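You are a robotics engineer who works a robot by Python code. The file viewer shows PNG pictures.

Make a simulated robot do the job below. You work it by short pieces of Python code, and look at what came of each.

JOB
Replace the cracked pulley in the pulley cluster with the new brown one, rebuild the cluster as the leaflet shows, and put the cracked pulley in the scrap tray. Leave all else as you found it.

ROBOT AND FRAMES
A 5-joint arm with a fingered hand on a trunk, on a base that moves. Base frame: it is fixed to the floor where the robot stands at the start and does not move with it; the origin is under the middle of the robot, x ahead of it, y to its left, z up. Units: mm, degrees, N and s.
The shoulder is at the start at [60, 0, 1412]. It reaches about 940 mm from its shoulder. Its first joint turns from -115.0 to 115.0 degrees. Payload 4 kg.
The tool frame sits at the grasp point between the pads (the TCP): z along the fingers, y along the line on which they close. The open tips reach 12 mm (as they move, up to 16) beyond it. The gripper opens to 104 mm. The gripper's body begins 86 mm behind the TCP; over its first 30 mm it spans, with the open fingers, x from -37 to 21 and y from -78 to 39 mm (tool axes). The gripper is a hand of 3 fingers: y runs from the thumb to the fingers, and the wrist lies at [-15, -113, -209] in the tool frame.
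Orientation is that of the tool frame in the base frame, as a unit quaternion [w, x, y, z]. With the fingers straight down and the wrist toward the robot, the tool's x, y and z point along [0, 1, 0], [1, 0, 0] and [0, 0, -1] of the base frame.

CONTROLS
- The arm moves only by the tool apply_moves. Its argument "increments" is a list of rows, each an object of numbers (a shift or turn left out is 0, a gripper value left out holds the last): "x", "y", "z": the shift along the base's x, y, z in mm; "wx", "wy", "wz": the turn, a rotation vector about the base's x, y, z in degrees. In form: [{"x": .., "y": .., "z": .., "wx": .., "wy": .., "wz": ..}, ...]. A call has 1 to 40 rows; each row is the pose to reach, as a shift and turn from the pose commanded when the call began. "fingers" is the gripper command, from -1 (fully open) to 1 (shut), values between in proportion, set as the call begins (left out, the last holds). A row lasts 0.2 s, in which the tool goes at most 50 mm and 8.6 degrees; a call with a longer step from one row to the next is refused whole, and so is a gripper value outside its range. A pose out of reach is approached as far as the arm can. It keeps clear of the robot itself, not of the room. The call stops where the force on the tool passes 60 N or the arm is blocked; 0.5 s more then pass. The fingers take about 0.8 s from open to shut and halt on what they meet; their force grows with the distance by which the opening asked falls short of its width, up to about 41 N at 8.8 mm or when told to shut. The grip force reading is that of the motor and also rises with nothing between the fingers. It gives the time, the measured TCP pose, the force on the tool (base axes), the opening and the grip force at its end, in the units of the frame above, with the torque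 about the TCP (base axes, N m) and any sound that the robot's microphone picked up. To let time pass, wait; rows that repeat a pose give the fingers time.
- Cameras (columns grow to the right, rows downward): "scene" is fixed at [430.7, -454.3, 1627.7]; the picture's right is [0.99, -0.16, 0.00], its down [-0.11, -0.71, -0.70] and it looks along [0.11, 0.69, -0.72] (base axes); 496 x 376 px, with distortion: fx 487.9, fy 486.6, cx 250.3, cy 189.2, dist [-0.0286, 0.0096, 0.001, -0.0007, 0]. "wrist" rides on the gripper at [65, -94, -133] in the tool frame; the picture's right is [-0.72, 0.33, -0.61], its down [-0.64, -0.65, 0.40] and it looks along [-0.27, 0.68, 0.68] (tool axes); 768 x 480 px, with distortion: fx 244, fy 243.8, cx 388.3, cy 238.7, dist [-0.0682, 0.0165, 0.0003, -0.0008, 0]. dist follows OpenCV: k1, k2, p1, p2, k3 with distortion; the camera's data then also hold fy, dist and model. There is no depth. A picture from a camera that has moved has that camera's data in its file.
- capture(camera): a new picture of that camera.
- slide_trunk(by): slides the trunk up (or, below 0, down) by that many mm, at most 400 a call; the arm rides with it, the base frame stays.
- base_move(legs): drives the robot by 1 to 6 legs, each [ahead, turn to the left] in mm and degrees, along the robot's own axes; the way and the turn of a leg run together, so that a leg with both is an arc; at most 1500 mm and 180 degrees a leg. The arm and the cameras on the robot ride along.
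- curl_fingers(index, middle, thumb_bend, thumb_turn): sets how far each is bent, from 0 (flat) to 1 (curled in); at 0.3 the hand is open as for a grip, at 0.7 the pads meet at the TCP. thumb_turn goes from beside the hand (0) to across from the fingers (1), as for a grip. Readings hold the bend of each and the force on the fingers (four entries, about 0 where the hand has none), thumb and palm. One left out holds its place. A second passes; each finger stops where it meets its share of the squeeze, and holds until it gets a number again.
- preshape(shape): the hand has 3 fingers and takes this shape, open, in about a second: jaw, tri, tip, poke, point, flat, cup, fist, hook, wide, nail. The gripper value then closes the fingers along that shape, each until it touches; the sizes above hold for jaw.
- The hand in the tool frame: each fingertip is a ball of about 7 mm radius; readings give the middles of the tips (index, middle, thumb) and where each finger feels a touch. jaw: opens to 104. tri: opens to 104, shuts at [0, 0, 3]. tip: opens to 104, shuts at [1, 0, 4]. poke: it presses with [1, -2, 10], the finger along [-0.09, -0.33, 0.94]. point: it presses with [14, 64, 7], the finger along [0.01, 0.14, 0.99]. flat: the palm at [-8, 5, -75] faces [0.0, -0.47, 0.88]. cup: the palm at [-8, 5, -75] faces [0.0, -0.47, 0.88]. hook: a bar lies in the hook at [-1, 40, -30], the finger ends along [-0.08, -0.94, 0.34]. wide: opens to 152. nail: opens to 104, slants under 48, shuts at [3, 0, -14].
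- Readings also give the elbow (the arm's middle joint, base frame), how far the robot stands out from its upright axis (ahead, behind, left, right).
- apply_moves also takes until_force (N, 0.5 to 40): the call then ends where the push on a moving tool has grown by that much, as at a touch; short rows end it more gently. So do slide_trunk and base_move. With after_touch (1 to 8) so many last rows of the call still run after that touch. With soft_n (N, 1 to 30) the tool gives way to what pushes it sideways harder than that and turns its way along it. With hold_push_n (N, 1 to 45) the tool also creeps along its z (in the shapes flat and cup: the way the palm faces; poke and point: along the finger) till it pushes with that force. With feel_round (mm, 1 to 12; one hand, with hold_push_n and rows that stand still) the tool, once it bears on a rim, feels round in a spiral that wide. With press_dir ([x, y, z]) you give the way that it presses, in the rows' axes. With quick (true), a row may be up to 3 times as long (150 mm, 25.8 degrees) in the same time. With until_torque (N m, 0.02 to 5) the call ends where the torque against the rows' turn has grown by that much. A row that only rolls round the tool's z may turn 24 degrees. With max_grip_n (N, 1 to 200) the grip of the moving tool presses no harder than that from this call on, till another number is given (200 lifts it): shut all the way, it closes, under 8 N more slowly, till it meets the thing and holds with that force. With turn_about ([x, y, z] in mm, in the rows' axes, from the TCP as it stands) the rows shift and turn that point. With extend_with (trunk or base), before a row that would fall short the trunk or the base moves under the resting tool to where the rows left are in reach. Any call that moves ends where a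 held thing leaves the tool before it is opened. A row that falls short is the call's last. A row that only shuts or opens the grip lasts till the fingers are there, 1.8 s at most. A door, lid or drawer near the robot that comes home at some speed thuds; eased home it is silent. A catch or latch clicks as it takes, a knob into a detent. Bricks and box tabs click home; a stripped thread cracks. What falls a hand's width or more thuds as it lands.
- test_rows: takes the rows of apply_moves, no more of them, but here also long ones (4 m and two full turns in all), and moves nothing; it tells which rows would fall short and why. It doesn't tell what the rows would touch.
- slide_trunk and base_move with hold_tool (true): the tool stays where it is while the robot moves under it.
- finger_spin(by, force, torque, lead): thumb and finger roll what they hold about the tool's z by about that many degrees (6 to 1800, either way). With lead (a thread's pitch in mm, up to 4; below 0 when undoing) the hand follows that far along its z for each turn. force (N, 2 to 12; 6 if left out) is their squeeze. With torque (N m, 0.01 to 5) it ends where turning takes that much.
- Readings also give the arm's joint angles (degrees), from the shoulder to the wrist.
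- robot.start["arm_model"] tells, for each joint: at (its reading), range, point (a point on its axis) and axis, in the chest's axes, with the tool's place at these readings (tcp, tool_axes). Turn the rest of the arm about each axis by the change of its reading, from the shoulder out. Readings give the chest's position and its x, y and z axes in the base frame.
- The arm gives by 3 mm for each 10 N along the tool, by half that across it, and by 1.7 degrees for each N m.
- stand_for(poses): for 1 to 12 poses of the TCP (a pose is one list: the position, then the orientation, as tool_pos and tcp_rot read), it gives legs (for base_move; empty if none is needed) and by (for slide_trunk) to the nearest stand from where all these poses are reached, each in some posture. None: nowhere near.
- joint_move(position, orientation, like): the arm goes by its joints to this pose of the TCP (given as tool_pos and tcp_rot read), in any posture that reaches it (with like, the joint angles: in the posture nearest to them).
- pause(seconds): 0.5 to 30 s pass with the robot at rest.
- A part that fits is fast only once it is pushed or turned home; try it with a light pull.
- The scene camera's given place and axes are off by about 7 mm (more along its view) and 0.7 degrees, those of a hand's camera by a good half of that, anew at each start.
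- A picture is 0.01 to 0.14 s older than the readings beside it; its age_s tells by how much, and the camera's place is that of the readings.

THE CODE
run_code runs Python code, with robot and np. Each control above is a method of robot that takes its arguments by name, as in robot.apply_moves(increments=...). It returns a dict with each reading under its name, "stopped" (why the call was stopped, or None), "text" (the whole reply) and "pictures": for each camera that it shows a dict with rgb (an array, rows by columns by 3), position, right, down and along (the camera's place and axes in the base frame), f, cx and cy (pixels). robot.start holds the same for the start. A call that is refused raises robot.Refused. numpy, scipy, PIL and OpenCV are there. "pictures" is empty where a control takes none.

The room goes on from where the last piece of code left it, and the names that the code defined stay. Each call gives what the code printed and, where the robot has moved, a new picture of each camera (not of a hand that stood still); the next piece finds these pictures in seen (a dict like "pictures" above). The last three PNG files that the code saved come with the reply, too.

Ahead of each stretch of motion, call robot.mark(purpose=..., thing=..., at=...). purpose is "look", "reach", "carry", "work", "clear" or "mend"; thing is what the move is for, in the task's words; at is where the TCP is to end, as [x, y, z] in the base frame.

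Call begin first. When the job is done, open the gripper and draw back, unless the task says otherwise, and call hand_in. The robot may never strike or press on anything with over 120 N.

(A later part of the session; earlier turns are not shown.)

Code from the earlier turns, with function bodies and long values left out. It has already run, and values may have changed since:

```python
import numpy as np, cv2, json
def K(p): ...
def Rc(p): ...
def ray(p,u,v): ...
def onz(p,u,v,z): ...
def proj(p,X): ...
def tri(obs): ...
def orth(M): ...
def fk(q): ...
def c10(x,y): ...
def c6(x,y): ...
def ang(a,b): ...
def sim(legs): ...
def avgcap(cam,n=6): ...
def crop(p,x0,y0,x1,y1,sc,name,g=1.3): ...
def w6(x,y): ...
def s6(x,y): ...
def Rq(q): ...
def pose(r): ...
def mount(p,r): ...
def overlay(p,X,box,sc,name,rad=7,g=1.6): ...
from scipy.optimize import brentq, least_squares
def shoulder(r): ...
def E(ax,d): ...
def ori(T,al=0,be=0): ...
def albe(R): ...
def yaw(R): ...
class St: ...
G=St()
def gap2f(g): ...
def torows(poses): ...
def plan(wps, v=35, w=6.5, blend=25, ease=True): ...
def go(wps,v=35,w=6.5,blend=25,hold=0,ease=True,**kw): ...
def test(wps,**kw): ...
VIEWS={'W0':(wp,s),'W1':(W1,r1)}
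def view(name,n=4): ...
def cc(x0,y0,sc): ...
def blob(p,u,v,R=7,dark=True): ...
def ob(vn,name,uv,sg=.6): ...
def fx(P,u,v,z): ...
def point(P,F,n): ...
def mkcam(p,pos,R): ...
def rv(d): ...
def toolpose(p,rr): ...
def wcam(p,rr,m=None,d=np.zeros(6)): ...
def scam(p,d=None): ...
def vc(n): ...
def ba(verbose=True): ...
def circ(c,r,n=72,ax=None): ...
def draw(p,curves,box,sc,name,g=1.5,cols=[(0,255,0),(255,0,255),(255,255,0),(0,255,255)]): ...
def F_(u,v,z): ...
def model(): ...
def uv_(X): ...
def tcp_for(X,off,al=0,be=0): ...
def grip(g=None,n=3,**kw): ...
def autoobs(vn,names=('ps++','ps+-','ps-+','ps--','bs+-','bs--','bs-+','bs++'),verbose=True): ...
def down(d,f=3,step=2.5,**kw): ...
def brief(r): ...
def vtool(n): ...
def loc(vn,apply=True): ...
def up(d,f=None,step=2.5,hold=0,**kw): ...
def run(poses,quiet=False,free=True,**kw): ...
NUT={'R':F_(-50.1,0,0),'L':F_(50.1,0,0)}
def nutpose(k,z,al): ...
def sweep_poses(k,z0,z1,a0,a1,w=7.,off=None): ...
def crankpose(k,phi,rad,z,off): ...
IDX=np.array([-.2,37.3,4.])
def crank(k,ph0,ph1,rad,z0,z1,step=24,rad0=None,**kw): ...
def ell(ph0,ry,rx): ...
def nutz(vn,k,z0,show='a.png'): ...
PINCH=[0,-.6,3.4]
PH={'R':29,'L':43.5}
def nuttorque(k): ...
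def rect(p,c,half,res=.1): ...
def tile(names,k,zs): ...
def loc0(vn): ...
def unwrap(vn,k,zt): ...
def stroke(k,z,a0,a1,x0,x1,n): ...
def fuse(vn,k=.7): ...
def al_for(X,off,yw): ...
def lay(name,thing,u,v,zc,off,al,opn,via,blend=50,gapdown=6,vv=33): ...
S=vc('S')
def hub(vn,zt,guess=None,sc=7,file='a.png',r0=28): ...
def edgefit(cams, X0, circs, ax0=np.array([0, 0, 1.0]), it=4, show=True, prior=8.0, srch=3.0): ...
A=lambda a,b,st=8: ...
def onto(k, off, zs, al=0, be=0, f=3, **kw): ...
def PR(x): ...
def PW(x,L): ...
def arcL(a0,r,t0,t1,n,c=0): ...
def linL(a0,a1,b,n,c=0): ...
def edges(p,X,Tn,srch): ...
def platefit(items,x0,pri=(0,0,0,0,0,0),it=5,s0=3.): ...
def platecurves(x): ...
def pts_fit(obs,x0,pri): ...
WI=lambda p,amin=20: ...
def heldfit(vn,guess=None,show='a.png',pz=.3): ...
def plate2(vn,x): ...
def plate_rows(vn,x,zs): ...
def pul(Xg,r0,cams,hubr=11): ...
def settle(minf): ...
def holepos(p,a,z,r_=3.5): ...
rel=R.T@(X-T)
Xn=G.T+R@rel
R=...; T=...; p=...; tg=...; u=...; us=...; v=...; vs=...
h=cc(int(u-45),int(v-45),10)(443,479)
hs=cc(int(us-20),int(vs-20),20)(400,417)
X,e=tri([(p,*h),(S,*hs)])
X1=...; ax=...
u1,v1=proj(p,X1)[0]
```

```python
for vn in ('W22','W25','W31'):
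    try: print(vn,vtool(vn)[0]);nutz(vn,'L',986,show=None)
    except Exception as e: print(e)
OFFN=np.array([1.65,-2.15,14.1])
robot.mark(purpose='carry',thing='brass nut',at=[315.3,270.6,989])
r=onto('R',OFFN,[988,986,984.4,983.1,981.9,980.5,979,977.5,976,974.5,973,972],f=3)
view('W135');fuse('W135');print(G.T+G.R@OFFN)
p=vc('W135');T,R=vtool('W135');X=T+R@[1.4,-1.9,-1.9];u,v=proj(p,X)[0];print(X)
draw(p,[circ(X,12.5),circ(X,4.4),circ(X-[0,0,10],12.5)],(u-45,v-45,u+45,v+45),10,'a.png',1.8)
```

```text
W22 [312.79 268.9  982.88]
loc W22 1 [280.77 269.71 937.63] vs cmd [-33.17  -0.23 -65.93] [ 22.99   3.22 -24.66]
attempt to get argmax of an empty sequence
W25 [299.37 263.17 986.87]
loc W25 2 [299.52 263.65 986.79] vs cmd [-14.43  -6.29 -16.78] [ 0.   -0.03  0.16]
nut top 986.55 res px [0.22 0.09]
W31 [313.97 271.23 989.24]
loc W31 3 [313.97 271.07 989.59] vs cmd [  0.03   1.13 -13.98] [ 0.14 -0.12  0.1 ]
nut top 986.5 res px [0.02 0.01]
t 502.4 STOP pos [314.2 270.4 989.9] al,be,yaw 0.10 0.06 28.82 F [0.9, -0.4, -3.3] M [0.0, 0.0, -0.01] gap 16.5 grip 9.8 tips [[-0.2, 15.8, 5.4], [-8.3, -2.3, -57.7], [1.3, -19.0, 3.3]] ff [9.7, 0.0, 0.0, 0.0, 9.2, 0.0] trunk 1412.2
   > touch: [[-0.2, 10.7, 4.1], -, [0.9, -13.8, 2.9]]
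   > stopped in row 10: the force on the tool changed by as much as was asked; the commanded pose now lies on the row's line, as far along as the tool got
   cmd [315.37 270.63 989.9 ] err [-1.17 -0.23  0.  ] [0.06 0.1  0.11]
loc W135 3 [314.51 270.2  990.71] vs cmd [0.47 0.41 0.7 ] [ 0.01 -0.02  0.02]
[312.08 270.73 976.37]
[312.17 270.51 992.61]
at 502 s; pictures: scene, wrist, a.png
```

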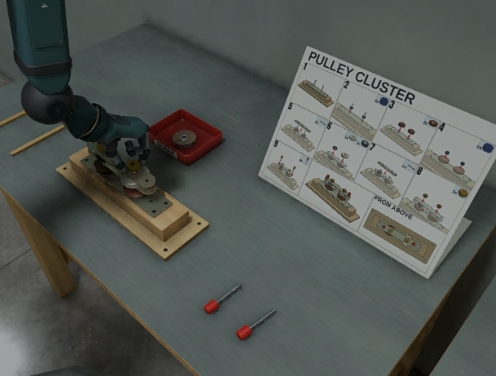

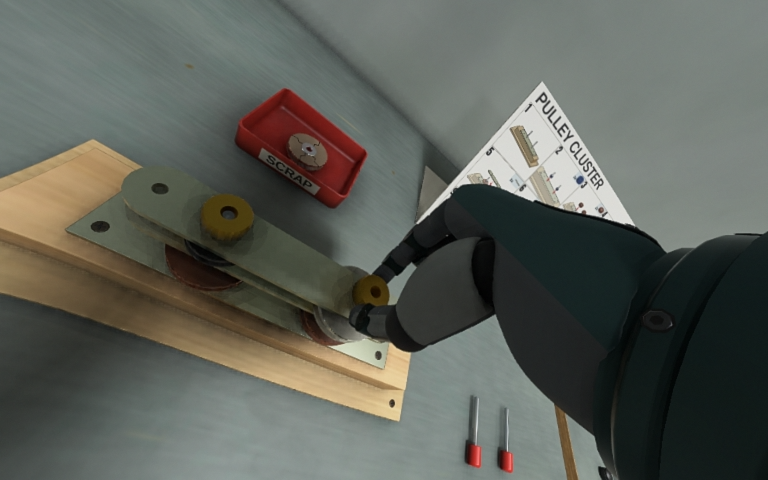

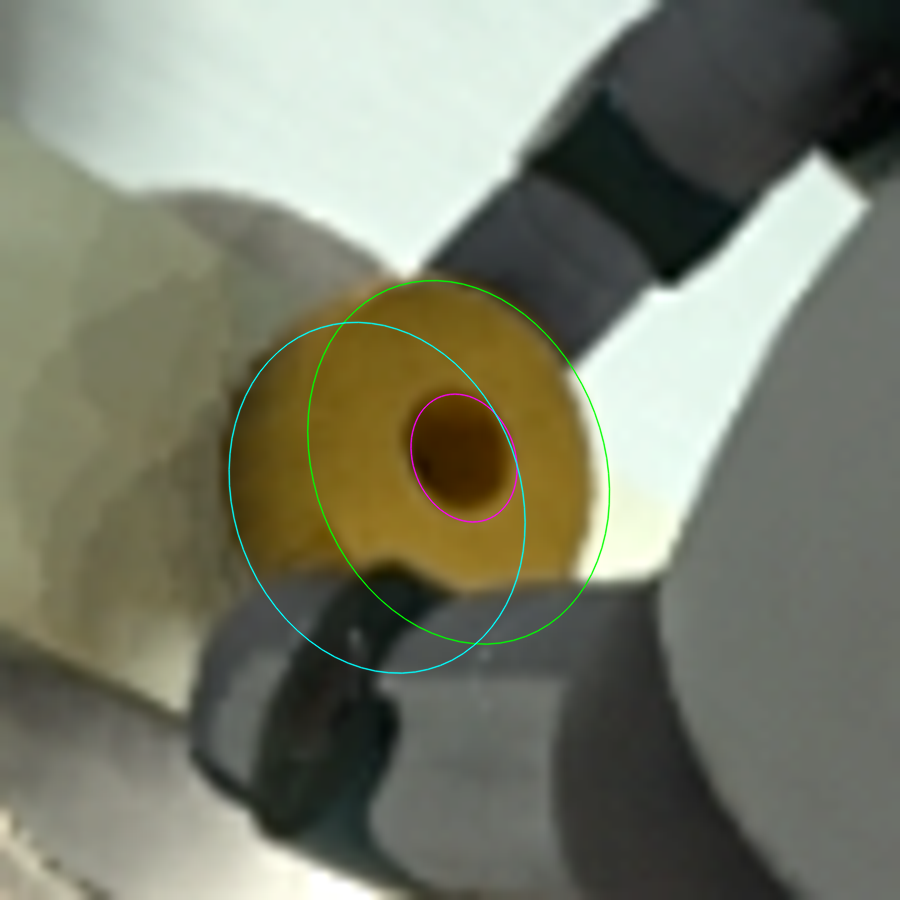

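```python
k='R'
robot.mark(purpose='work',thing='brass nut',at=crankpose(k,PH[k],22,986.5,IDX)[0].tolist())
r=grip(60,n=1,max_grip_n=25)
T1,R1=crankpose(k,PH[k],22,986.8,IDX)
r=run([((G.T+T1)/2,ori((G.T+T1)/2)),(T1,R1)],free=False)
view('W136');z0=nutz('W136',k,991,show=None)
r=crank(k,PH[k],PH[k]-1080,ell(PH[k],10.5,16),986.5,983.3,step=27,until_force=15)
view('W137');z1=nutz('W137',k,988)
```

```text
t 503.7  pos [313.8 271.3 990.7] al,be,yaw 0.20 0.12 28.82 F [-0.3, 0.3, 0.4] M [-0.01, 0.04, -0.02] gap 61.9 grip 0.1 tips [[-0.5, 38.1, 4.0], [-9.1, -4.4, -47.9], [-0.1, -38.8, 2.6]] ff [0.1, 0.0, 0.0, 0.0, 0.0, 0.1] trunk 1412.3
   > mean force: [0.54, 0.01, -0.53]
   cmd [314.77 270.33 990.47] err [-0.97  0.97  0.23] [0.15 0.18 0.02]
t 504.6  pos [298.5 264.5 990.9] al,be,yaw 0.31 -0.08 28.92 F [0.7, 0.2, 1.1] M [0.02, 0.0, 0.03] gap 62.1 grip 0.1 tips [[0.3, 36.8, 3.5], [-9.1, -4.4, -47.9], [-0.1, -38.8, 2.6]] ff [0.0, 0.0, 0.1, 0.0, 0.1, 0.0] trunk 1412.3
   cmd [299.2  263.81 990.8 ] err [-0.7   0.69  0.1 ] [ 0.31  0.08 -0.06]
loc W136 2 [298.24 264.08 991.23] vs cmd [-0.97  0.27  0.43] [ 0.12  0.06 -0.01]
nut top 991.05 res px [0.18 0.36]
t 514.9  pos [290.3 263.4 988.1] al,be,yaw 0.03 -0.51 29.33 F [3.8, 5.7, -0.9] M [0.0, 0.05, 0.13] gap 65.8 grip 0.0 tips [[0.1, 40.4, 4.0], [-9.1, -4.4, -47.9], [-0.1, -38.8, 2.6]] ff [6.5, 0.1, 0.1, 0.1, 0.0, 0.1] trunk 1412.0
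   > touch: [[0.0, 35.5, 5.0], -, -]
   cmd [289.14 258.24 987.3 ] err [1.16 5.16 0.8 ] [ 0.28 -0.43  0.35]
loc W137 2 [290.26 261.38 988.11] vs cmd [1.11 3.15 0.81] [ 0.05 -0.28  0.4 ]
nut top 987.53 res px [0.1  0.19]
at 515 s; pictures: scene, wrist, a.png
```

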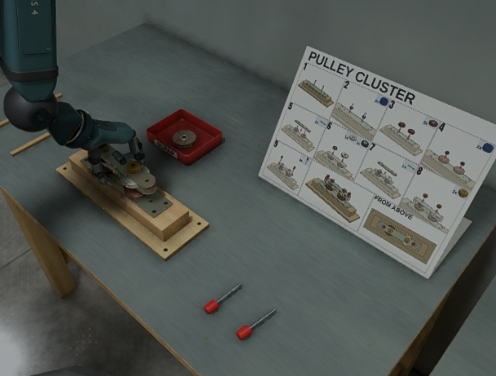

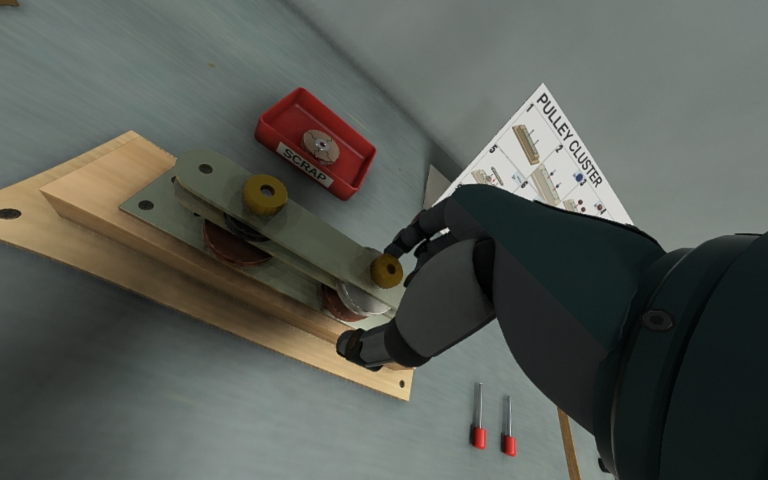

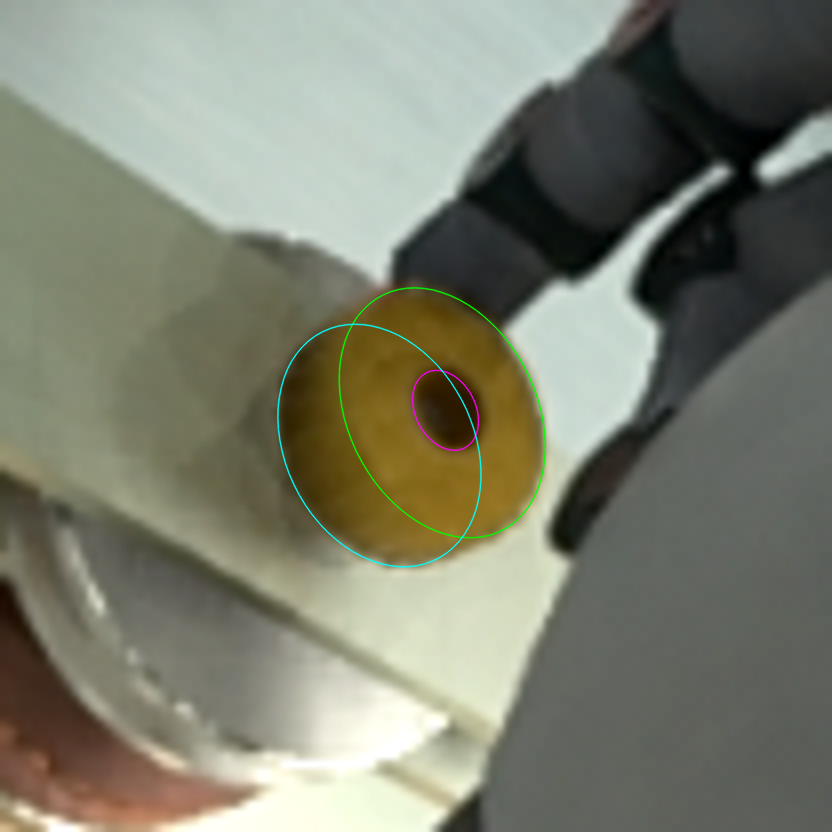

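```python
r=crank(k,PH[k],PH[k]-720,ell(PH[k],10.5,16),983.3,981.5,step=26,until_force=19)
view('W138');z1=nutz('W138',k,986);nuttorque(k)
```

```text
t 521.9  pos [290.2 263.  986.3] al,be,yaw 0.02 -0.26 29.33 F [1.7, 7.9, -0.9] M [0.0, -0.01, 0.22] gap 65.6 grip 0.1 tips [[1.5, 39.6, 4.3], [-9.1, -4.4, -47.9], [-0.1, -38.8, 2.6]] ff [7.0, 0.1, 0.1, 0.1, 0.1, 0.1] trunk 1412.8
   > touch: [[-0.3, 35.7, 3.6], -, -]
   cmd [289.15 258.24 985.5 ] err [1.05 4.76 0.8 ] [ 0.14 -0.22  0.35]
loc W138 2 [289.78 262.44 986.5 ] vs cmd [0.63 4.2  1.  ] [ 0.09 -0.17  0.41]
nut top 985.77 res px [0.07 0.13]
torque about nut 0.056 nut in tool [-4.   23.53  4.4 ]
at 522 s; pictures: scene, wrist, a.png
```

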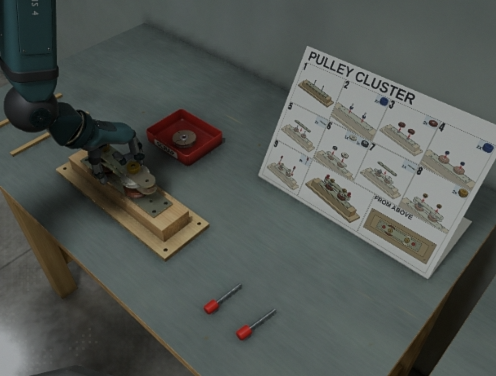

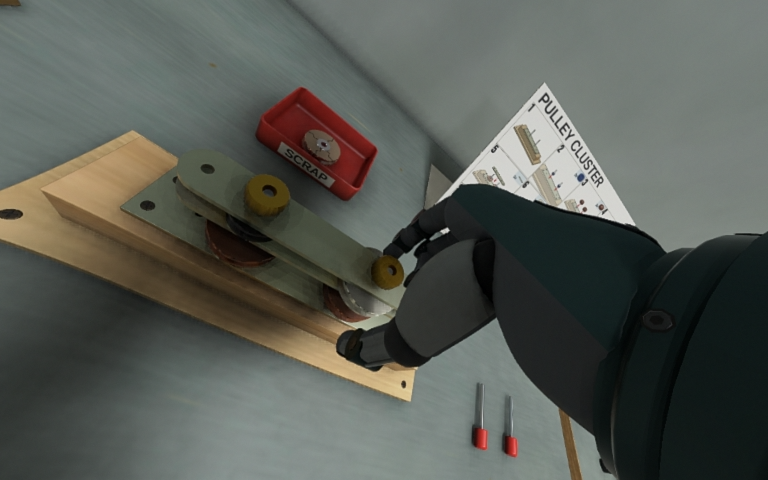

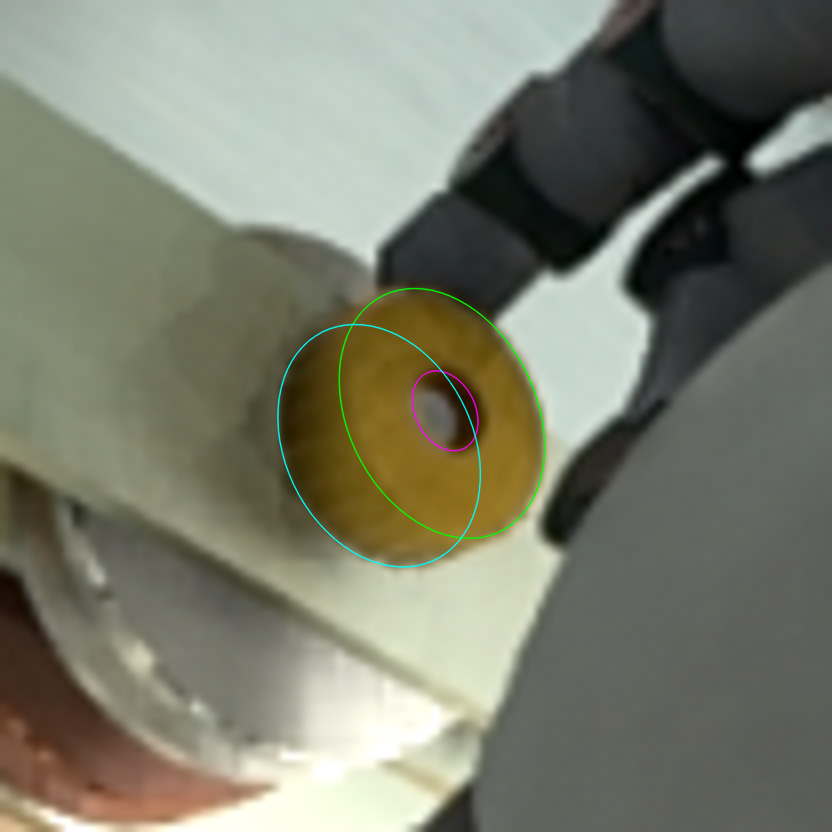

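```python
tg=np.array(tcp_for(NUT[k]+[0,0,981.3],PINCH,-20))
robot.mark(purpose='reach',thing='brass nut',at=tg[:3].tolist())
wps=[tcp_for(NUT[k]+[0,0,981.5],[0,12,3.6],-2),tcp_for(NUT[k]+[0,0,981.4],[0,3,3.4],-10),tg]
r=go(wps,v=12,w=6,blend=6)
view('W139');fuse('W139');T,R=vtool('W139');print('nut in tool',R.T@(NUT[k]+[0,0,981.3]-T))
p=vc('W139');X=NUT[k]+[0,0,986];u,v=proj(p,X)[0]
draw(p,[circ(X,12.5),circ(X,4.4),circ(X-[0,0,10],12.5)],(u-55,v-55,u+55,v+55),8,'a.png',1.8)
```

```text
t 524.1  pos [311.3 272.7 983.8] al,be,yaw -20.04 -0.10 56.75 F [-0.5, -0.2, 0.3] M [0.0, 0.0, 0.01] gap 61.6 grip 0.1 tips [[0.1, 37.7, 3.7], [-9.1, -4.4, -47.9], [-0.1, -38.8, 2.6]] ff [0.0, 0.0, 0.0, 0.0, 0.0, 0.1] trunk 1411.7
   cmd [311.9  272.29 984.36] err [-0.6   0.41 -0.56] [ 0.05 -0.07  0.18]
loc W139 3 [311.   271.84 984.58] vs cmd [-0.22 -0.19  0.72] [-0.01  0.01 -0.01]
nut in tool [-0.6   0.26  3.71]
at 524 s; pictures: scene, wrist, a.png
```

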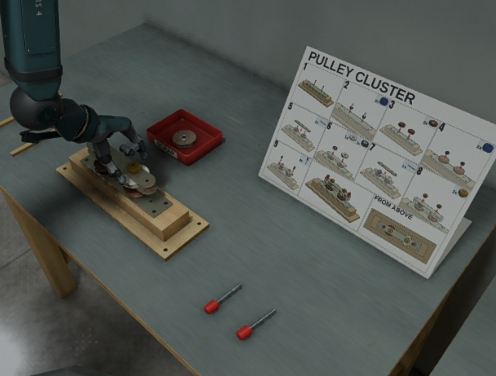

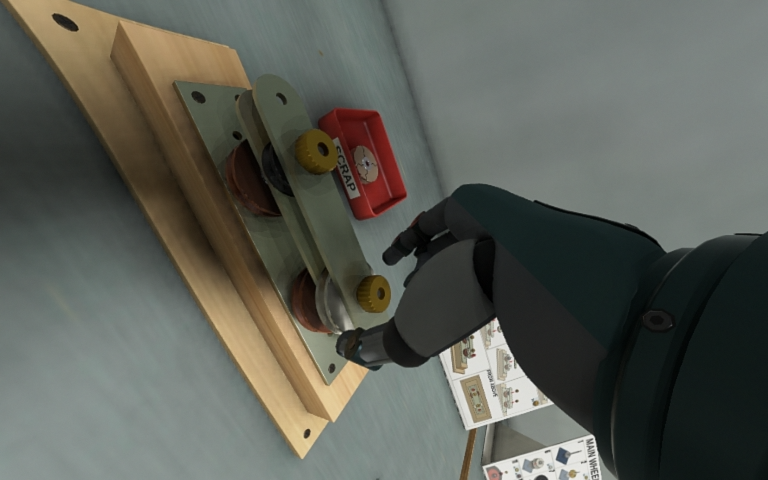

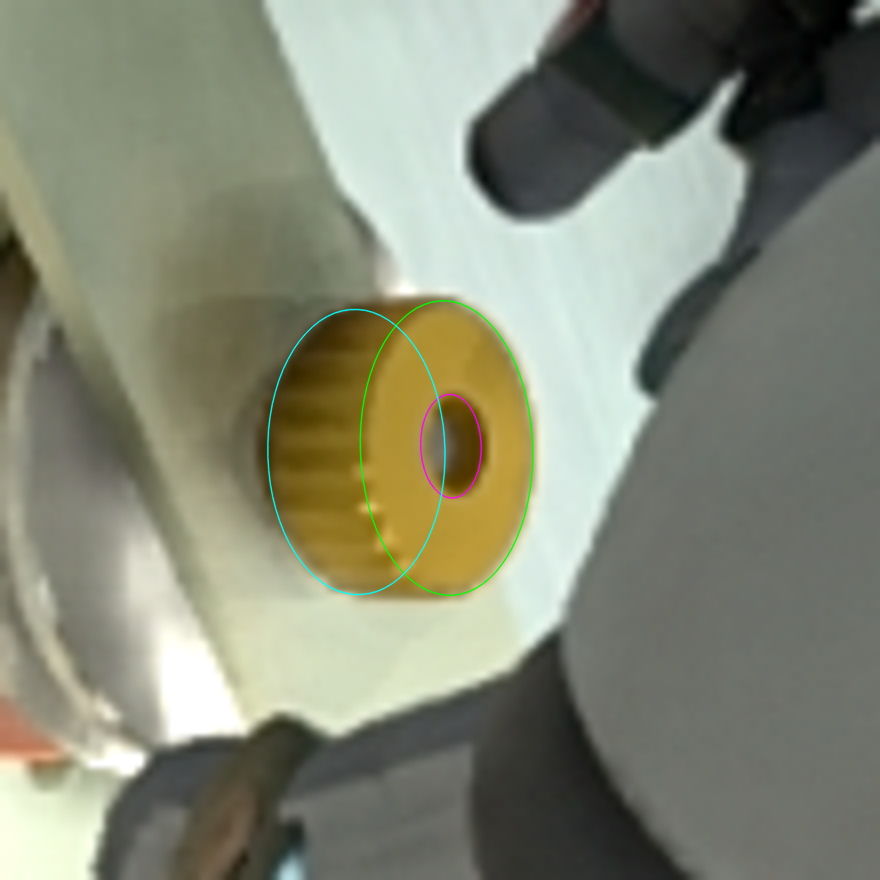

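```python
def ntq(k):
    T=G.Tm;F=np.array(G.r['force']);M=np.array(G.r['wrist_torque']);rr=(NUT[k]+[0,0,982]-T)/1000;return (M-np.cross(rr,F))[2]
robot.mark(purpose='work',thing='brass nut',at=list(tcp_for(NUT[k]+[0,0,981.3],PINCH,10)[:3]))
r=grip(None,n=2,max_grip_n=25);settle(20);nuttorque(k)
r=run(sweep_poses(k,981.3,981.3,-20,0,w=5.),free=False);nuttorque(k);a=0
while ntq(k)<.22 and a<14 and not r['stopped']:
    r=run(sweep_poses(k,981.3,981.3,a,a+7,w=5.),free=False);a+=7;nuttorque(k)
view('W140');loc0('W140');T,R=vtool('W140');print('nut in tool',R.T@(NUT[k]+[0,0,981.3]-T))
p=vc('W140');print(holepos(p,88.3,969.6))
crop(VIEWS['W140'][0],310,225,450,365,6,'a.png',1.6)
```

```text
t 526.8  pos [311.9 272.8 984.6] al,be,yaw -20.05 -0.10 56.72 F [2.6, 2.1, -0.1] M [0.07, -0.07, 0.02] gap 14.6 grip 24.9 tips [[0.2, 14.8, 4.8], [-8.8, -2.9, -54.9], [0.5, -18.5, 3.5]] ff [25.6, 0.0, 0.0, 0.0, 22.9, 0.0] trunk 1411.7
   > mean force: [0.87, 0.58, 0.18]
   > touch: [[0.2, 11.9, 4.5], -, [0.5, -14.4, 2.7]]
   cmd [311.27 271.97 984.51] err [0.63 0.83 0.09] [ 0.1  -0.02  0.03]
torque about nut 0.014 nut in tool [-0.63 -1.04  3.  ]
t 528.6  pos [313.5 274.8 984.9] al,be,yaw 0.17 -0.30 29.07 F [2.3, 2.4, -1.1] M [0.05, -0.05, 0.15] gap 13.3 grip 25.5 tips [[1.1, 14.0, 4.3], [-8.6, -3.3, -59.1], [-4.8, -18.7, 1.6]] ff [27.8, 0.1, 0.0, 0.0, 24.1, 0.1] trunk 1412.2
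   > touch: [[-0.2, 11.1, 3.9], -, [-3.6, -14.7, 2.1]]
   cmd [313.21 271.33 984.7 ] err [0.29 3.47 0.2 ] [ 0.3  -0.17  0.12]
torque about nut 0.143 nut in tool [-2.9  -2.55  2.88]
t 529.8  pos [313.  273.7 984.4] al,be,yaw 7.16 0.04 18.93 F [3.8, 1.8, -0.2] M [0.04, -0.09, 0.28] gap 13.3 grip 25.2 tips [[1.0, 14.4, 5.1], [-8.6, -3.3, -59.1], [-4.8, -18.7, 1.6]] ff [29.3, 0.0, 0.0, 0.1, 24.8, 0.0] trunk 1412.3
   > touch: [[0.0, 10.9, 4.1], -, [-3.7, -13.9, 2.5]]
   cmd [313.39 270.84 984.67] err [-0.39  2.86 -0.27] [0.14 0.09 0.22]
torque about nut 0.270 nut in tool [-2.69 -1.16  2.08]
loc W140 2 [313.16 273.44 984.87] vs cmd [ 0.14 -0.11  0.23] [-0.02 -0.02  0.04]
nut in tool [-2.53 -1.22  3.29]
[88.25  0.69]
at 530 s; pictures: scene, wrist, a.png
```

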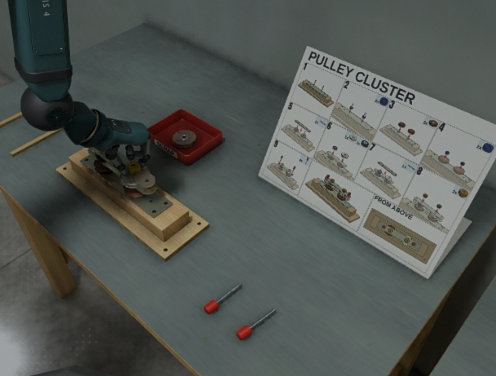

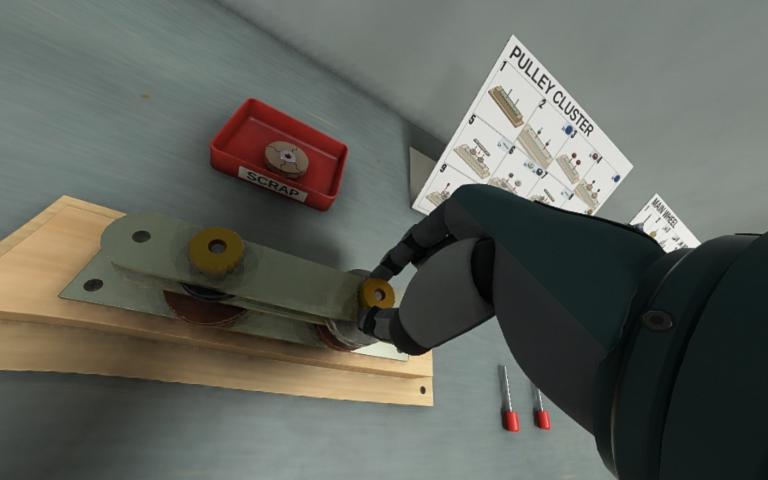

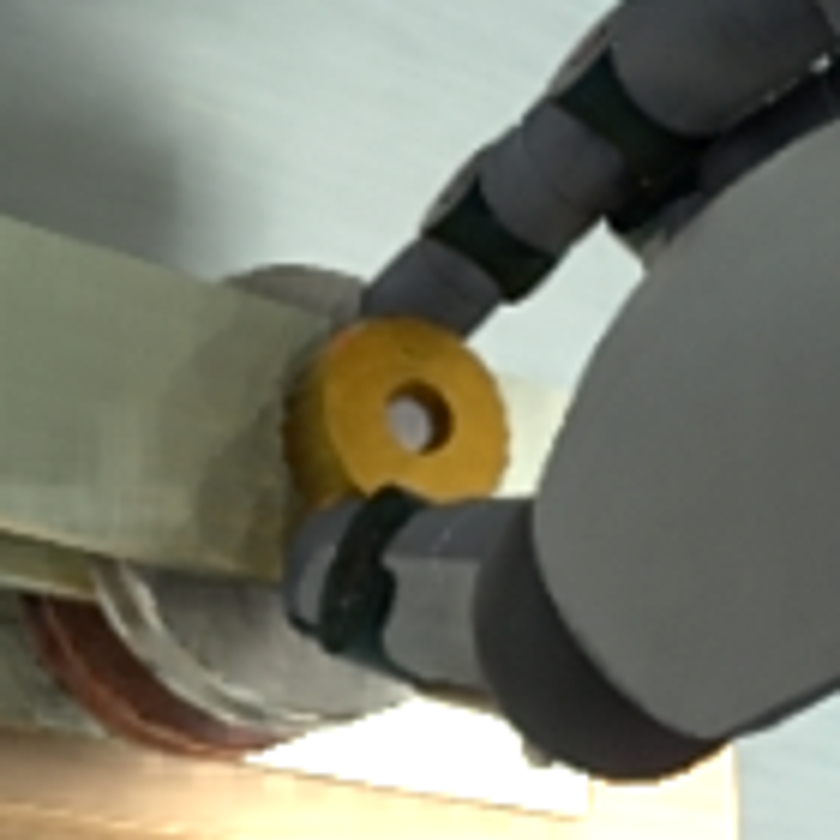

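```python
S['rgb']=avgcap('scene',10)['rgb']
crop(S,195,275,290,345,11,'a.png',1.5)
crop(VIEWS['W140'][0],480,350,570,440,10,'b.png',1.3)
crop(VIEWS['W4'][0],300,220,460,380,6,'c.png',1.5)
print([n for n in VIEWS if 'pin' in n])
for i,(Tc,Rc_,rr) in enumerate(G.log[:22]):
    print(i,rr['t'],np.round(Tc,1),np.round(albe(Rc_),1),rr['force'],rr['finger_gap'],rr['grasp_force'],rr['stopped'] and rr['stopped'][:40])
```

```text
[]
0 8.4 [ 222.  395. 1015.] [-45.   0.] [-0.6, -0.4, 0.3] 54.6 0.1 None
1 9.8 [ 224.7  380.7 1006. ] [-38.   0.] [0.6, -0.9, -0.2] 27.7 0.1 None
2 11.4 [224.7 380.2 985.1] [-38.   0.] [-0.1, 1.1, 1.2] 28.1 0.0 None
3 12.9 [224.7 380.3 984.9] [-38.1  -0.1] [0.8, 0.1, 0.2] 11.2 17.9 None
4 16.7 [ 224.7  380.2 1063.1] [-38.   0.] [0.4, -0.2, 0.6] 8.7 18.0 None
5 23.2 [425.8   6.9 886.1] [51.5  0. ] [0.8, 0.3, -0.5] 9.3 18.2 None
6 25.6 [425.5   6.9 867.6] [51.5  0. ] [0.5, 0.0, 0.7] 9.5 18.3 stopped in row 9: the force on the tool 
7 27.4 [425.9   7.2 869.6] [51.4 -0.1] [0.6, 0.4, 1.5] 22.5 1.3 None
8 33.7 [ 334.1  242.4 1005. ] [-41.   0.] [-0.3, 0.6, -0.4] 31.6 0.1 None
9 35.1 [334.1 242.4 985. ] [-41.   0.] [-0.2, 0.3, -0.8] 31.6 0.1 None
10 36.8 [334.  241.9 985. ] [-41.    0.1] [0.3, 0.4, -0.4] 13.5 17.3 None
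11 40.8 [ 334.1  242.4 1063. ] [-41.   0.] [0.2, 0.4, -0.8] 14.5 8.6 None
12 47.0 [470.6 -53.8 886.2] [48.9  0. ] [-0.5, 0.0, -0.2] 13.0 8.8 None
13 49.3 [470.5 -53.5 866.3] [49. -0.] [0.0, 0.9, 1.7] 15.1 12.3 stopped in row 9: the force on the tool 
14 50.6 [470.5 -53.5 873.9] [49. -0.] [0.9, -0.6, 0.2] 27.0 0.0 None
15 55.3 [ 313.1  271.3 1005.3] [-0.  0.] [0.2, -0.1, 0.5] 35.8 0.0 None
16 56.9 [313.1 271.3 985.3] [-0.  0.] [-0.4, -0.4, -0.5] 35.8 0.0 None
17 60.4 [313.2 271.5 985.4] [0.1 0. ] [-1.2, -0.3, 0.2] 19.5 24.9 None
18 62.1 [ 313.1  271.3 1005.3] [0. 0.] [0.8, -0.7, 2.8] 1.9 0.7 stopped in row 7: the held thing left th
19 64.6 [312.2 272.9 982.6] [-0.  0.] [-1.0, -0.1, -0.1] 43.0 0.1 None
20 66.5 [312.4 272.6 982.5] [-0.  0.] [-4.0, 0.5, -0.6] 18.3 37.7 None
21 67.8 [312.4 272.6 988.5] [-0.  0.] [-3.8, -1.5, -12.8] 15.8 39.6 None
at 530 s; pictures: a.png, b.png, c.png
```

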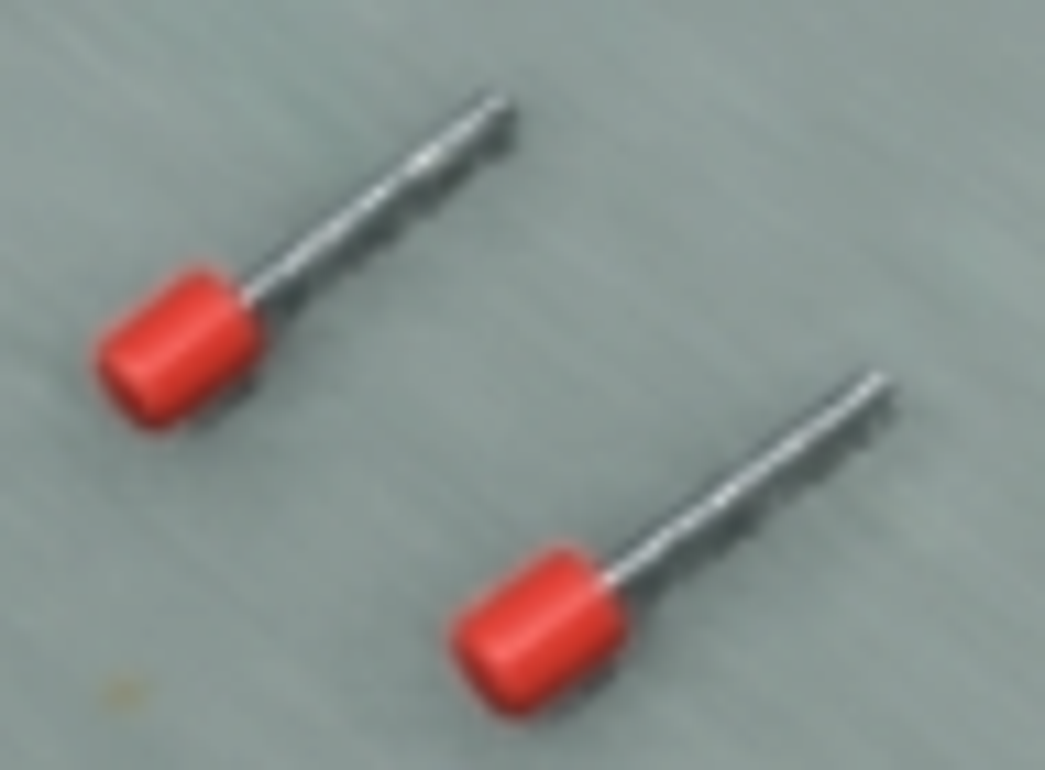

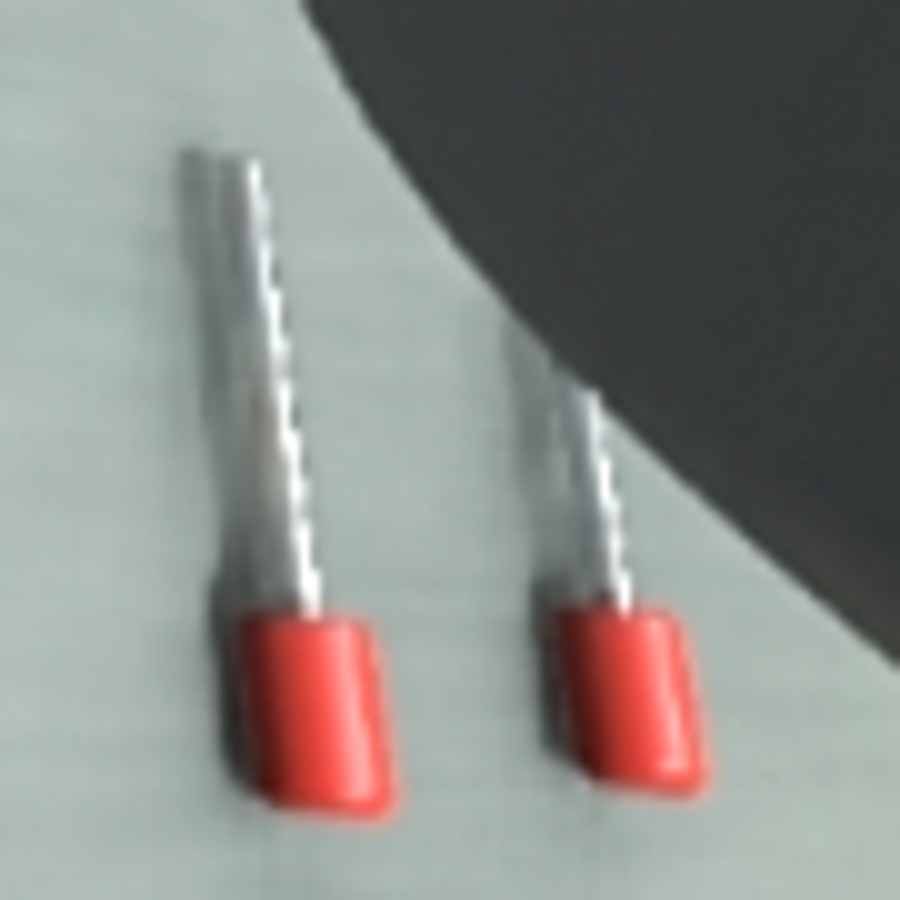

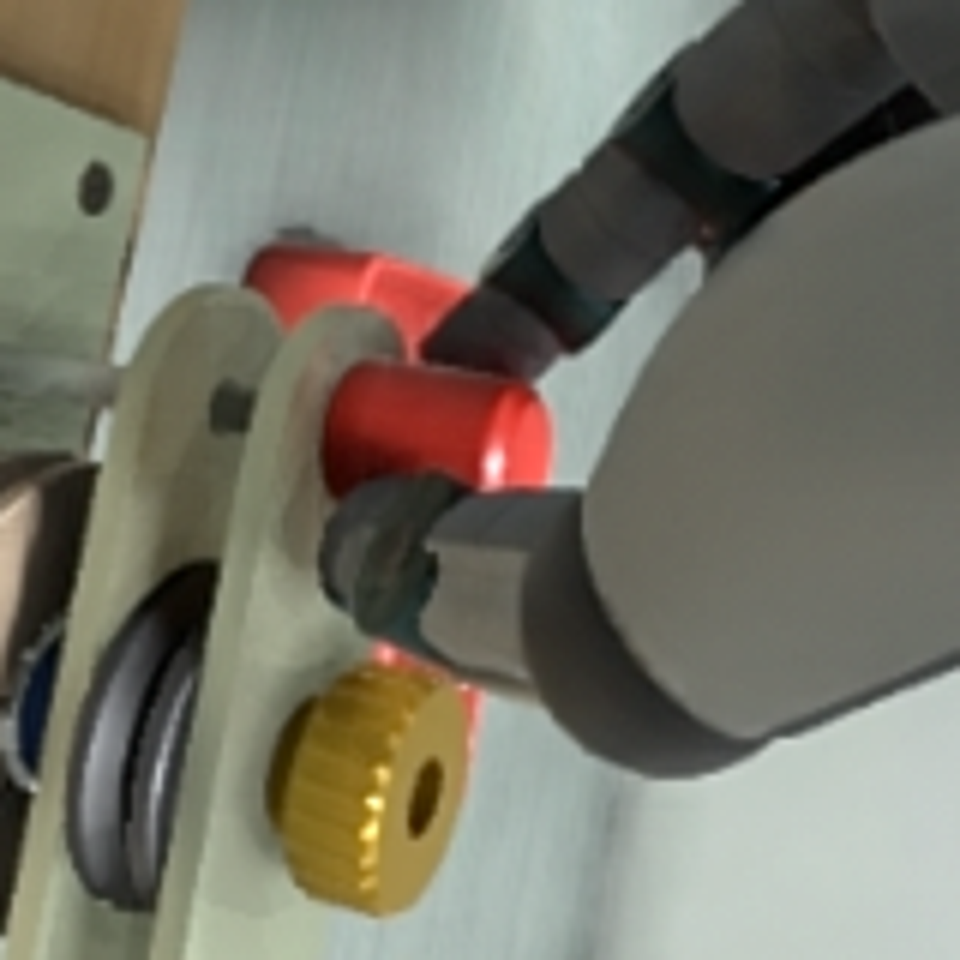

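```python
def redmask(p,u,v,hw,sc=6):
    x0,y0=int(u)-hw,int(v)-hw
    im=cv2.resize(p['rgb'][y0:y0+2*hw,x0:x0+2*hw].astype(np.float32),None,fx=sc,fy=sc,interpolation=cv2.INTER_CUBIC)
    s=(im[...,0]-im[...,1])/(im[...,0]+im[...,1]+10);m=(s>.2).astype(np.uint8)
    n,lab,st,ce=cv2.connectedComponentsWithStats(m);i=1+np.argmin(np.hypot(*(ce[1:]-hw*sc).T)+1e3*(st[1:,4]<200))
    M=cv2.moments(cv2.convexHull(np.argwhere(lab==i)[:,::-1].astype(np.float32)));return (np.array([M['m10'],M['m01']])/M['m00']+.5)/sc-.5+[x0,y0]
def pincurves(H,d):
    d=d/np.linalg.norm(d);return [circ(H-10*d,9,ax=d),circ(H+10*d,9,ax=d),circ(H+70*d,3,ax=d),np.array([H+10*d,H+70*d])]
def headcen(p,H,d):
    q=proj(p,np.vstack(pincurves(H,d)[:2]));M=cv2.moments(cv2.convexHull(q.astype(np.float32)));return np.array([M['m10'],M['m01']])/M['m00']
def dirv(az,el): return np.array([np.cos(np.radians(az))*np.cos(np.radians(el)),np.sin(np.radians(az))*np.cos(np.radians(el)),np.sin(np.radians(el))])
PINS={}
for nm,(u_,v_),tips in (('A',(-330,-70),[(S,cc(195,275,11)(503,112)),(vc('W140'),cc(480,350,10)(238,158))]),('B',(-405,-70),[(S,cc(195,275,11)(884,388))])):
    H=F_(u_,v_,869.3);d=dirv(31,0);obs=[]
    for q in [S]+[vc(n) for n in('W140','W137','W135','W134','W131','W132')]:
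        u,v=proj(q,H)[0]
        try: obs.append((q,redmask(q,u,v,14 if q is S else 22)))
        except Exception as e: print('skip')
    f=lambda x:np.concatenate([(headcen(q,x[:3],dirv(*x[3:]))-c_)*(2 if q is S else .7) for q,c_ in obs]+[proj(q,x[:3]+70*dirv(*x[3:]))[0]-np.array(t) for q,t in tips]+[[x[4]*.3]])
    sol=least_squares(f,np.r_[H,31,0],diff_step=1e-4,x_scale=1,loss='soft_l1',jac=lambda x:np.array([(f(x+e*.2)-f(x-e*.2))/.4 for e in np.eye(5)]).T);PINS[nm]=sol.x;print(nm,np.round(sol.x,1),np.round(sol.fun,1))
cv=sum([pincurves(x[:3],dirv(*x[3:])) for x in PINS.values()],[])
draw(S,cv,(195,275,290,345),11,'a.png',1.5);draw(vc('W131'),cv,(410,310,520,430),8,'b.png',1.2);draw(vc('W134'),cv,(440,385,530,478),10,'c.png',1.2)
for nm,x in PINS.items():
    for al in(40,45,50,55):
        q=tcp_for(x[:3],PINCH,al);R_=ori(q[:3],al);print(nm,al,np.round(q[:3],1),'closing-axis yaw+90: %.1f'%(np.degrees(np.arctan2(R_[1,1],R_[0,1]))+90))
```

```text
A [428.7   5.8 868.4  32.8  -0.9] [-0.2  0.3 -0.2 -0.3 -0.2 -0.6 -0.  -0.3 -0.3 -0.3  0.5  0.   0.2  0.1  0.2 -0.5 -0.   0.9 -0.3]
B [477.8 -53.4 868.6  28.7  -0.5] [-0.2  0.2 -0.1 -0.1 -0.1 -0.6 -0.1 -0.  -0.2 -0.1  0.6  0.2  0.1 -0.1  0.1 -0.1 -0.1]
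A 40 [427.3   4.  871. ] closing-axis yaw+90: 36.9
A 45 [427.    3.9 870.8] closing-axis yaw+90: 34.1
A 50 [426.8   3.9 870.6] closing-axis yaw+90: 31.7
A 55 [426.6   3.9 870.3] closing-axis yaw+90: 29.8
B 40 [476.3 -55.  871.2] closing-axis yaw+90: 31.7
B 45 [476.  -55.1 871. ] closing-axis yaw+90: 28.9
B 50 [475.8 -55.1 870.8] closing-axis yaw+90: 26.5
B 55 [475.6 -55.1 870.5] closing-axis yaw+90: 24.6
at 530 s; pictures: a.png, b.png, c.png
```

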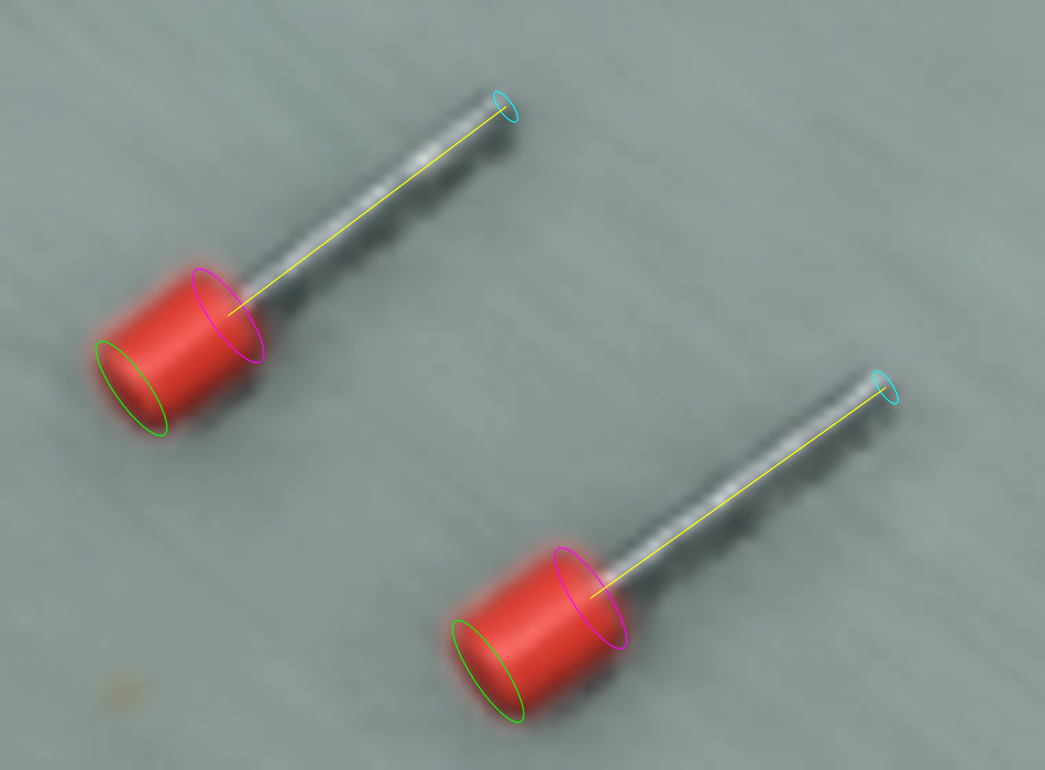

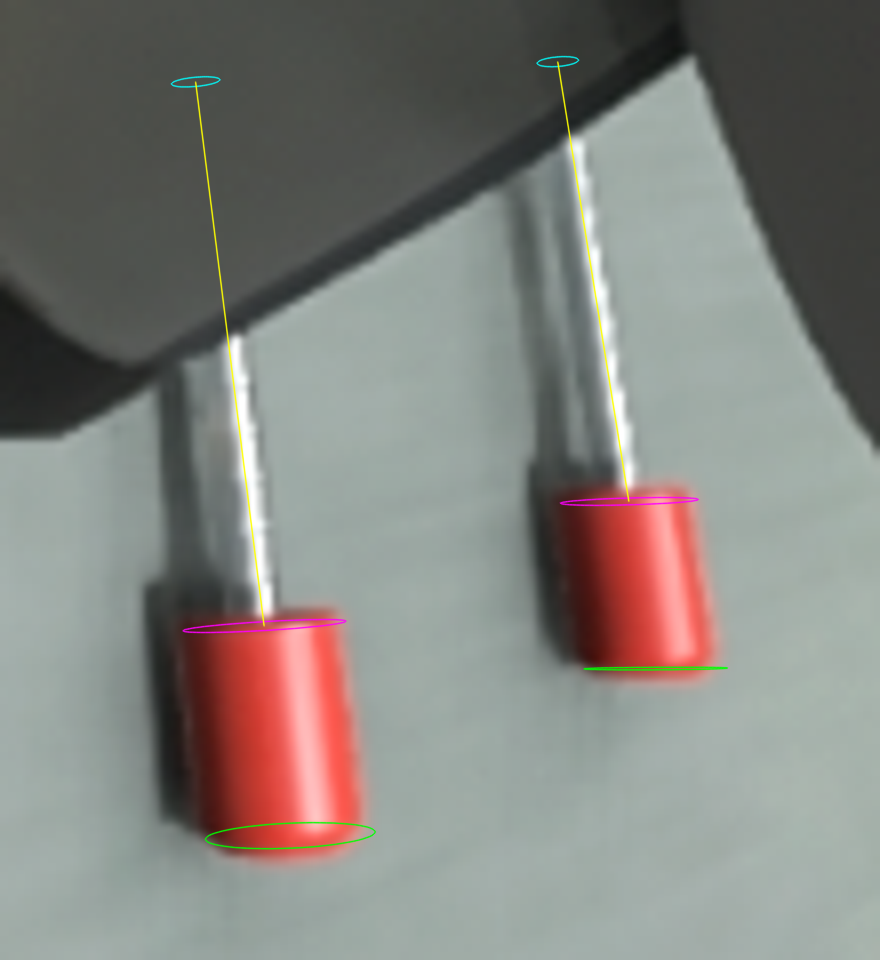

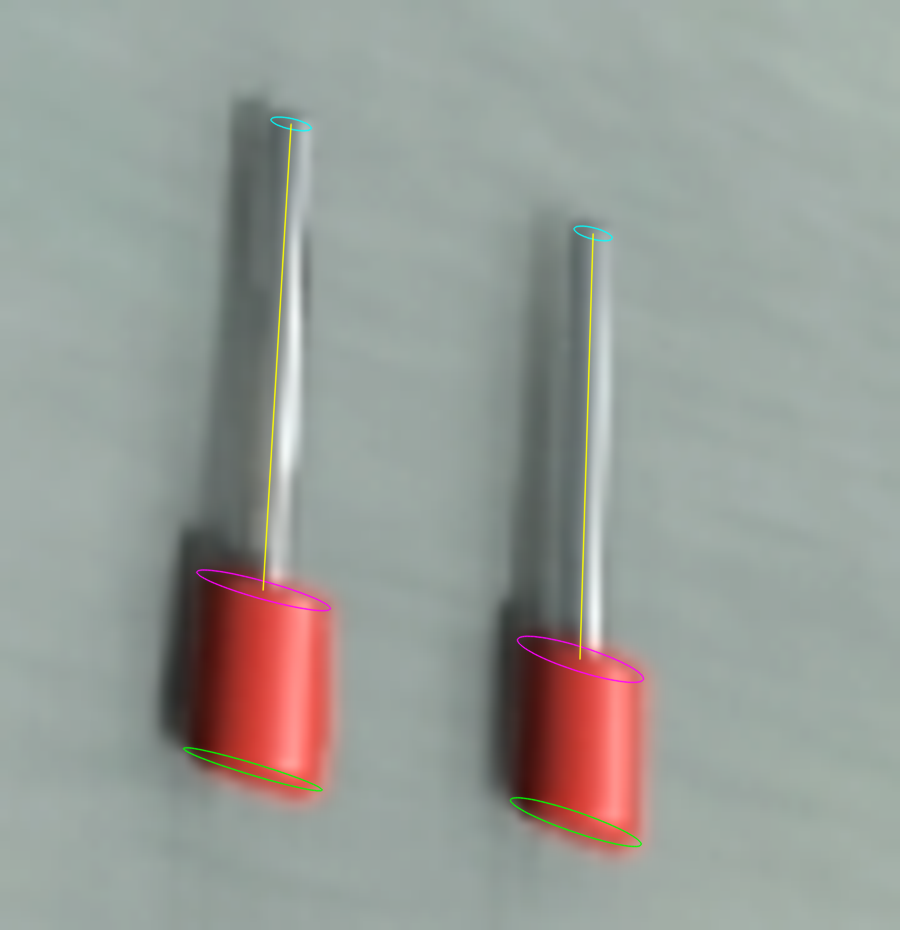

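```python
def pinpose(x,back=2.5,dz=0):
    d=dirv(x[3],0);H=np.r_[x[:2],868.9]-back*d+[0,0,dz]
    def f(al):
        q=tcp_for(H,PINCH,al);R_=ori(q[:3],al);return np.degrees(np.arctan2(R_[1,1],R_[0,1]))+90-x[3]
    al=brentq(f,35,60);return np.array(tcp_for(H,PINCH,al))
tg=pinpose(PINS['B']);print(tg)
Tq=G.T.copy()
wps=[np.r_[Tq+[0,0,38],7,0],[420,130,1015,22,0],tg+[0,0,85,0,0],tg+[0,0,24,0,0]]
print(test(wps,blend=30))
robot.mark(purpose='clear',thing='brass nut',at=(G.T+[0,0,38]).tolist())
r=grip(34,n=1,max_grip_n=18)
robot.mark(purpose='reach',thing='red pin',at=tg[:3].tolist())
r=go(wps,blend=30,v=36,w=7.5)
view('W141');p=vc('W141');x=PINS['B'];u,v=proj(p,x[:3]+20*dirv(*x[3:]))[0]
draw(p,pincurves(x[:3],dirv(*x[3:])),(u-80,v-80,u+80,v+80),6,'a.png',1.3)
```

```text
[473.83 -56.27 871.31  44.96   0.  ]
every row is in reach
fingertips at the last pose, as now bent (base frame): [[484.0, -66.0, 893.0], [430.0, -76.0, 931.0], [462.0, -40.0, 891.0]]
t 532.0  pos [329.6 283.1 990.3] al,be,yaw 7.69 -1.24 18.36 F [26.6, 29.4, 8.1] M [0.11, 0.01, -0.33] gap 41.0 grip 0.0 tips [[0.5, 23.9, 4.4], [-9.0, -4.4, -46.1], [7.9, -6.6, -1.3]] ff [0.0, 0.0, 0.1, 0.0, 37.0, 0.1] trunk 1413.4
   > mean force: [18.95, 18.72, 1.85]
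   > touch: [-, -, [2.6, -12.5, 4.0]]
   cmd [329.6 283.1 990.3] err [0. 0. 0.] [0. 0. 0.]
t 536.1  pos [472.5 -55.8 895.2] al,be,yaw 44.96 0.33 -61.43 F [-0.2, -0.6, -0.1] M [0.02, 0.02, -0.02] gap 34.2 grip 0.1 tips [[0.5, 23.9, 4.4], [-9.0, -4.4, -46.1], [-1.1, -24.4, 2.6]] ff [0.0, 0.0, 0.0, 0.1, 0.0, 0.0] trunk 1413.3
   cmd [473.56 -56.17 895.28] err [-1.06  0.37 -0.08] [ 0.24  0.12 -0.09]
at 536 s; pictures: scene, wrist, a.png
```

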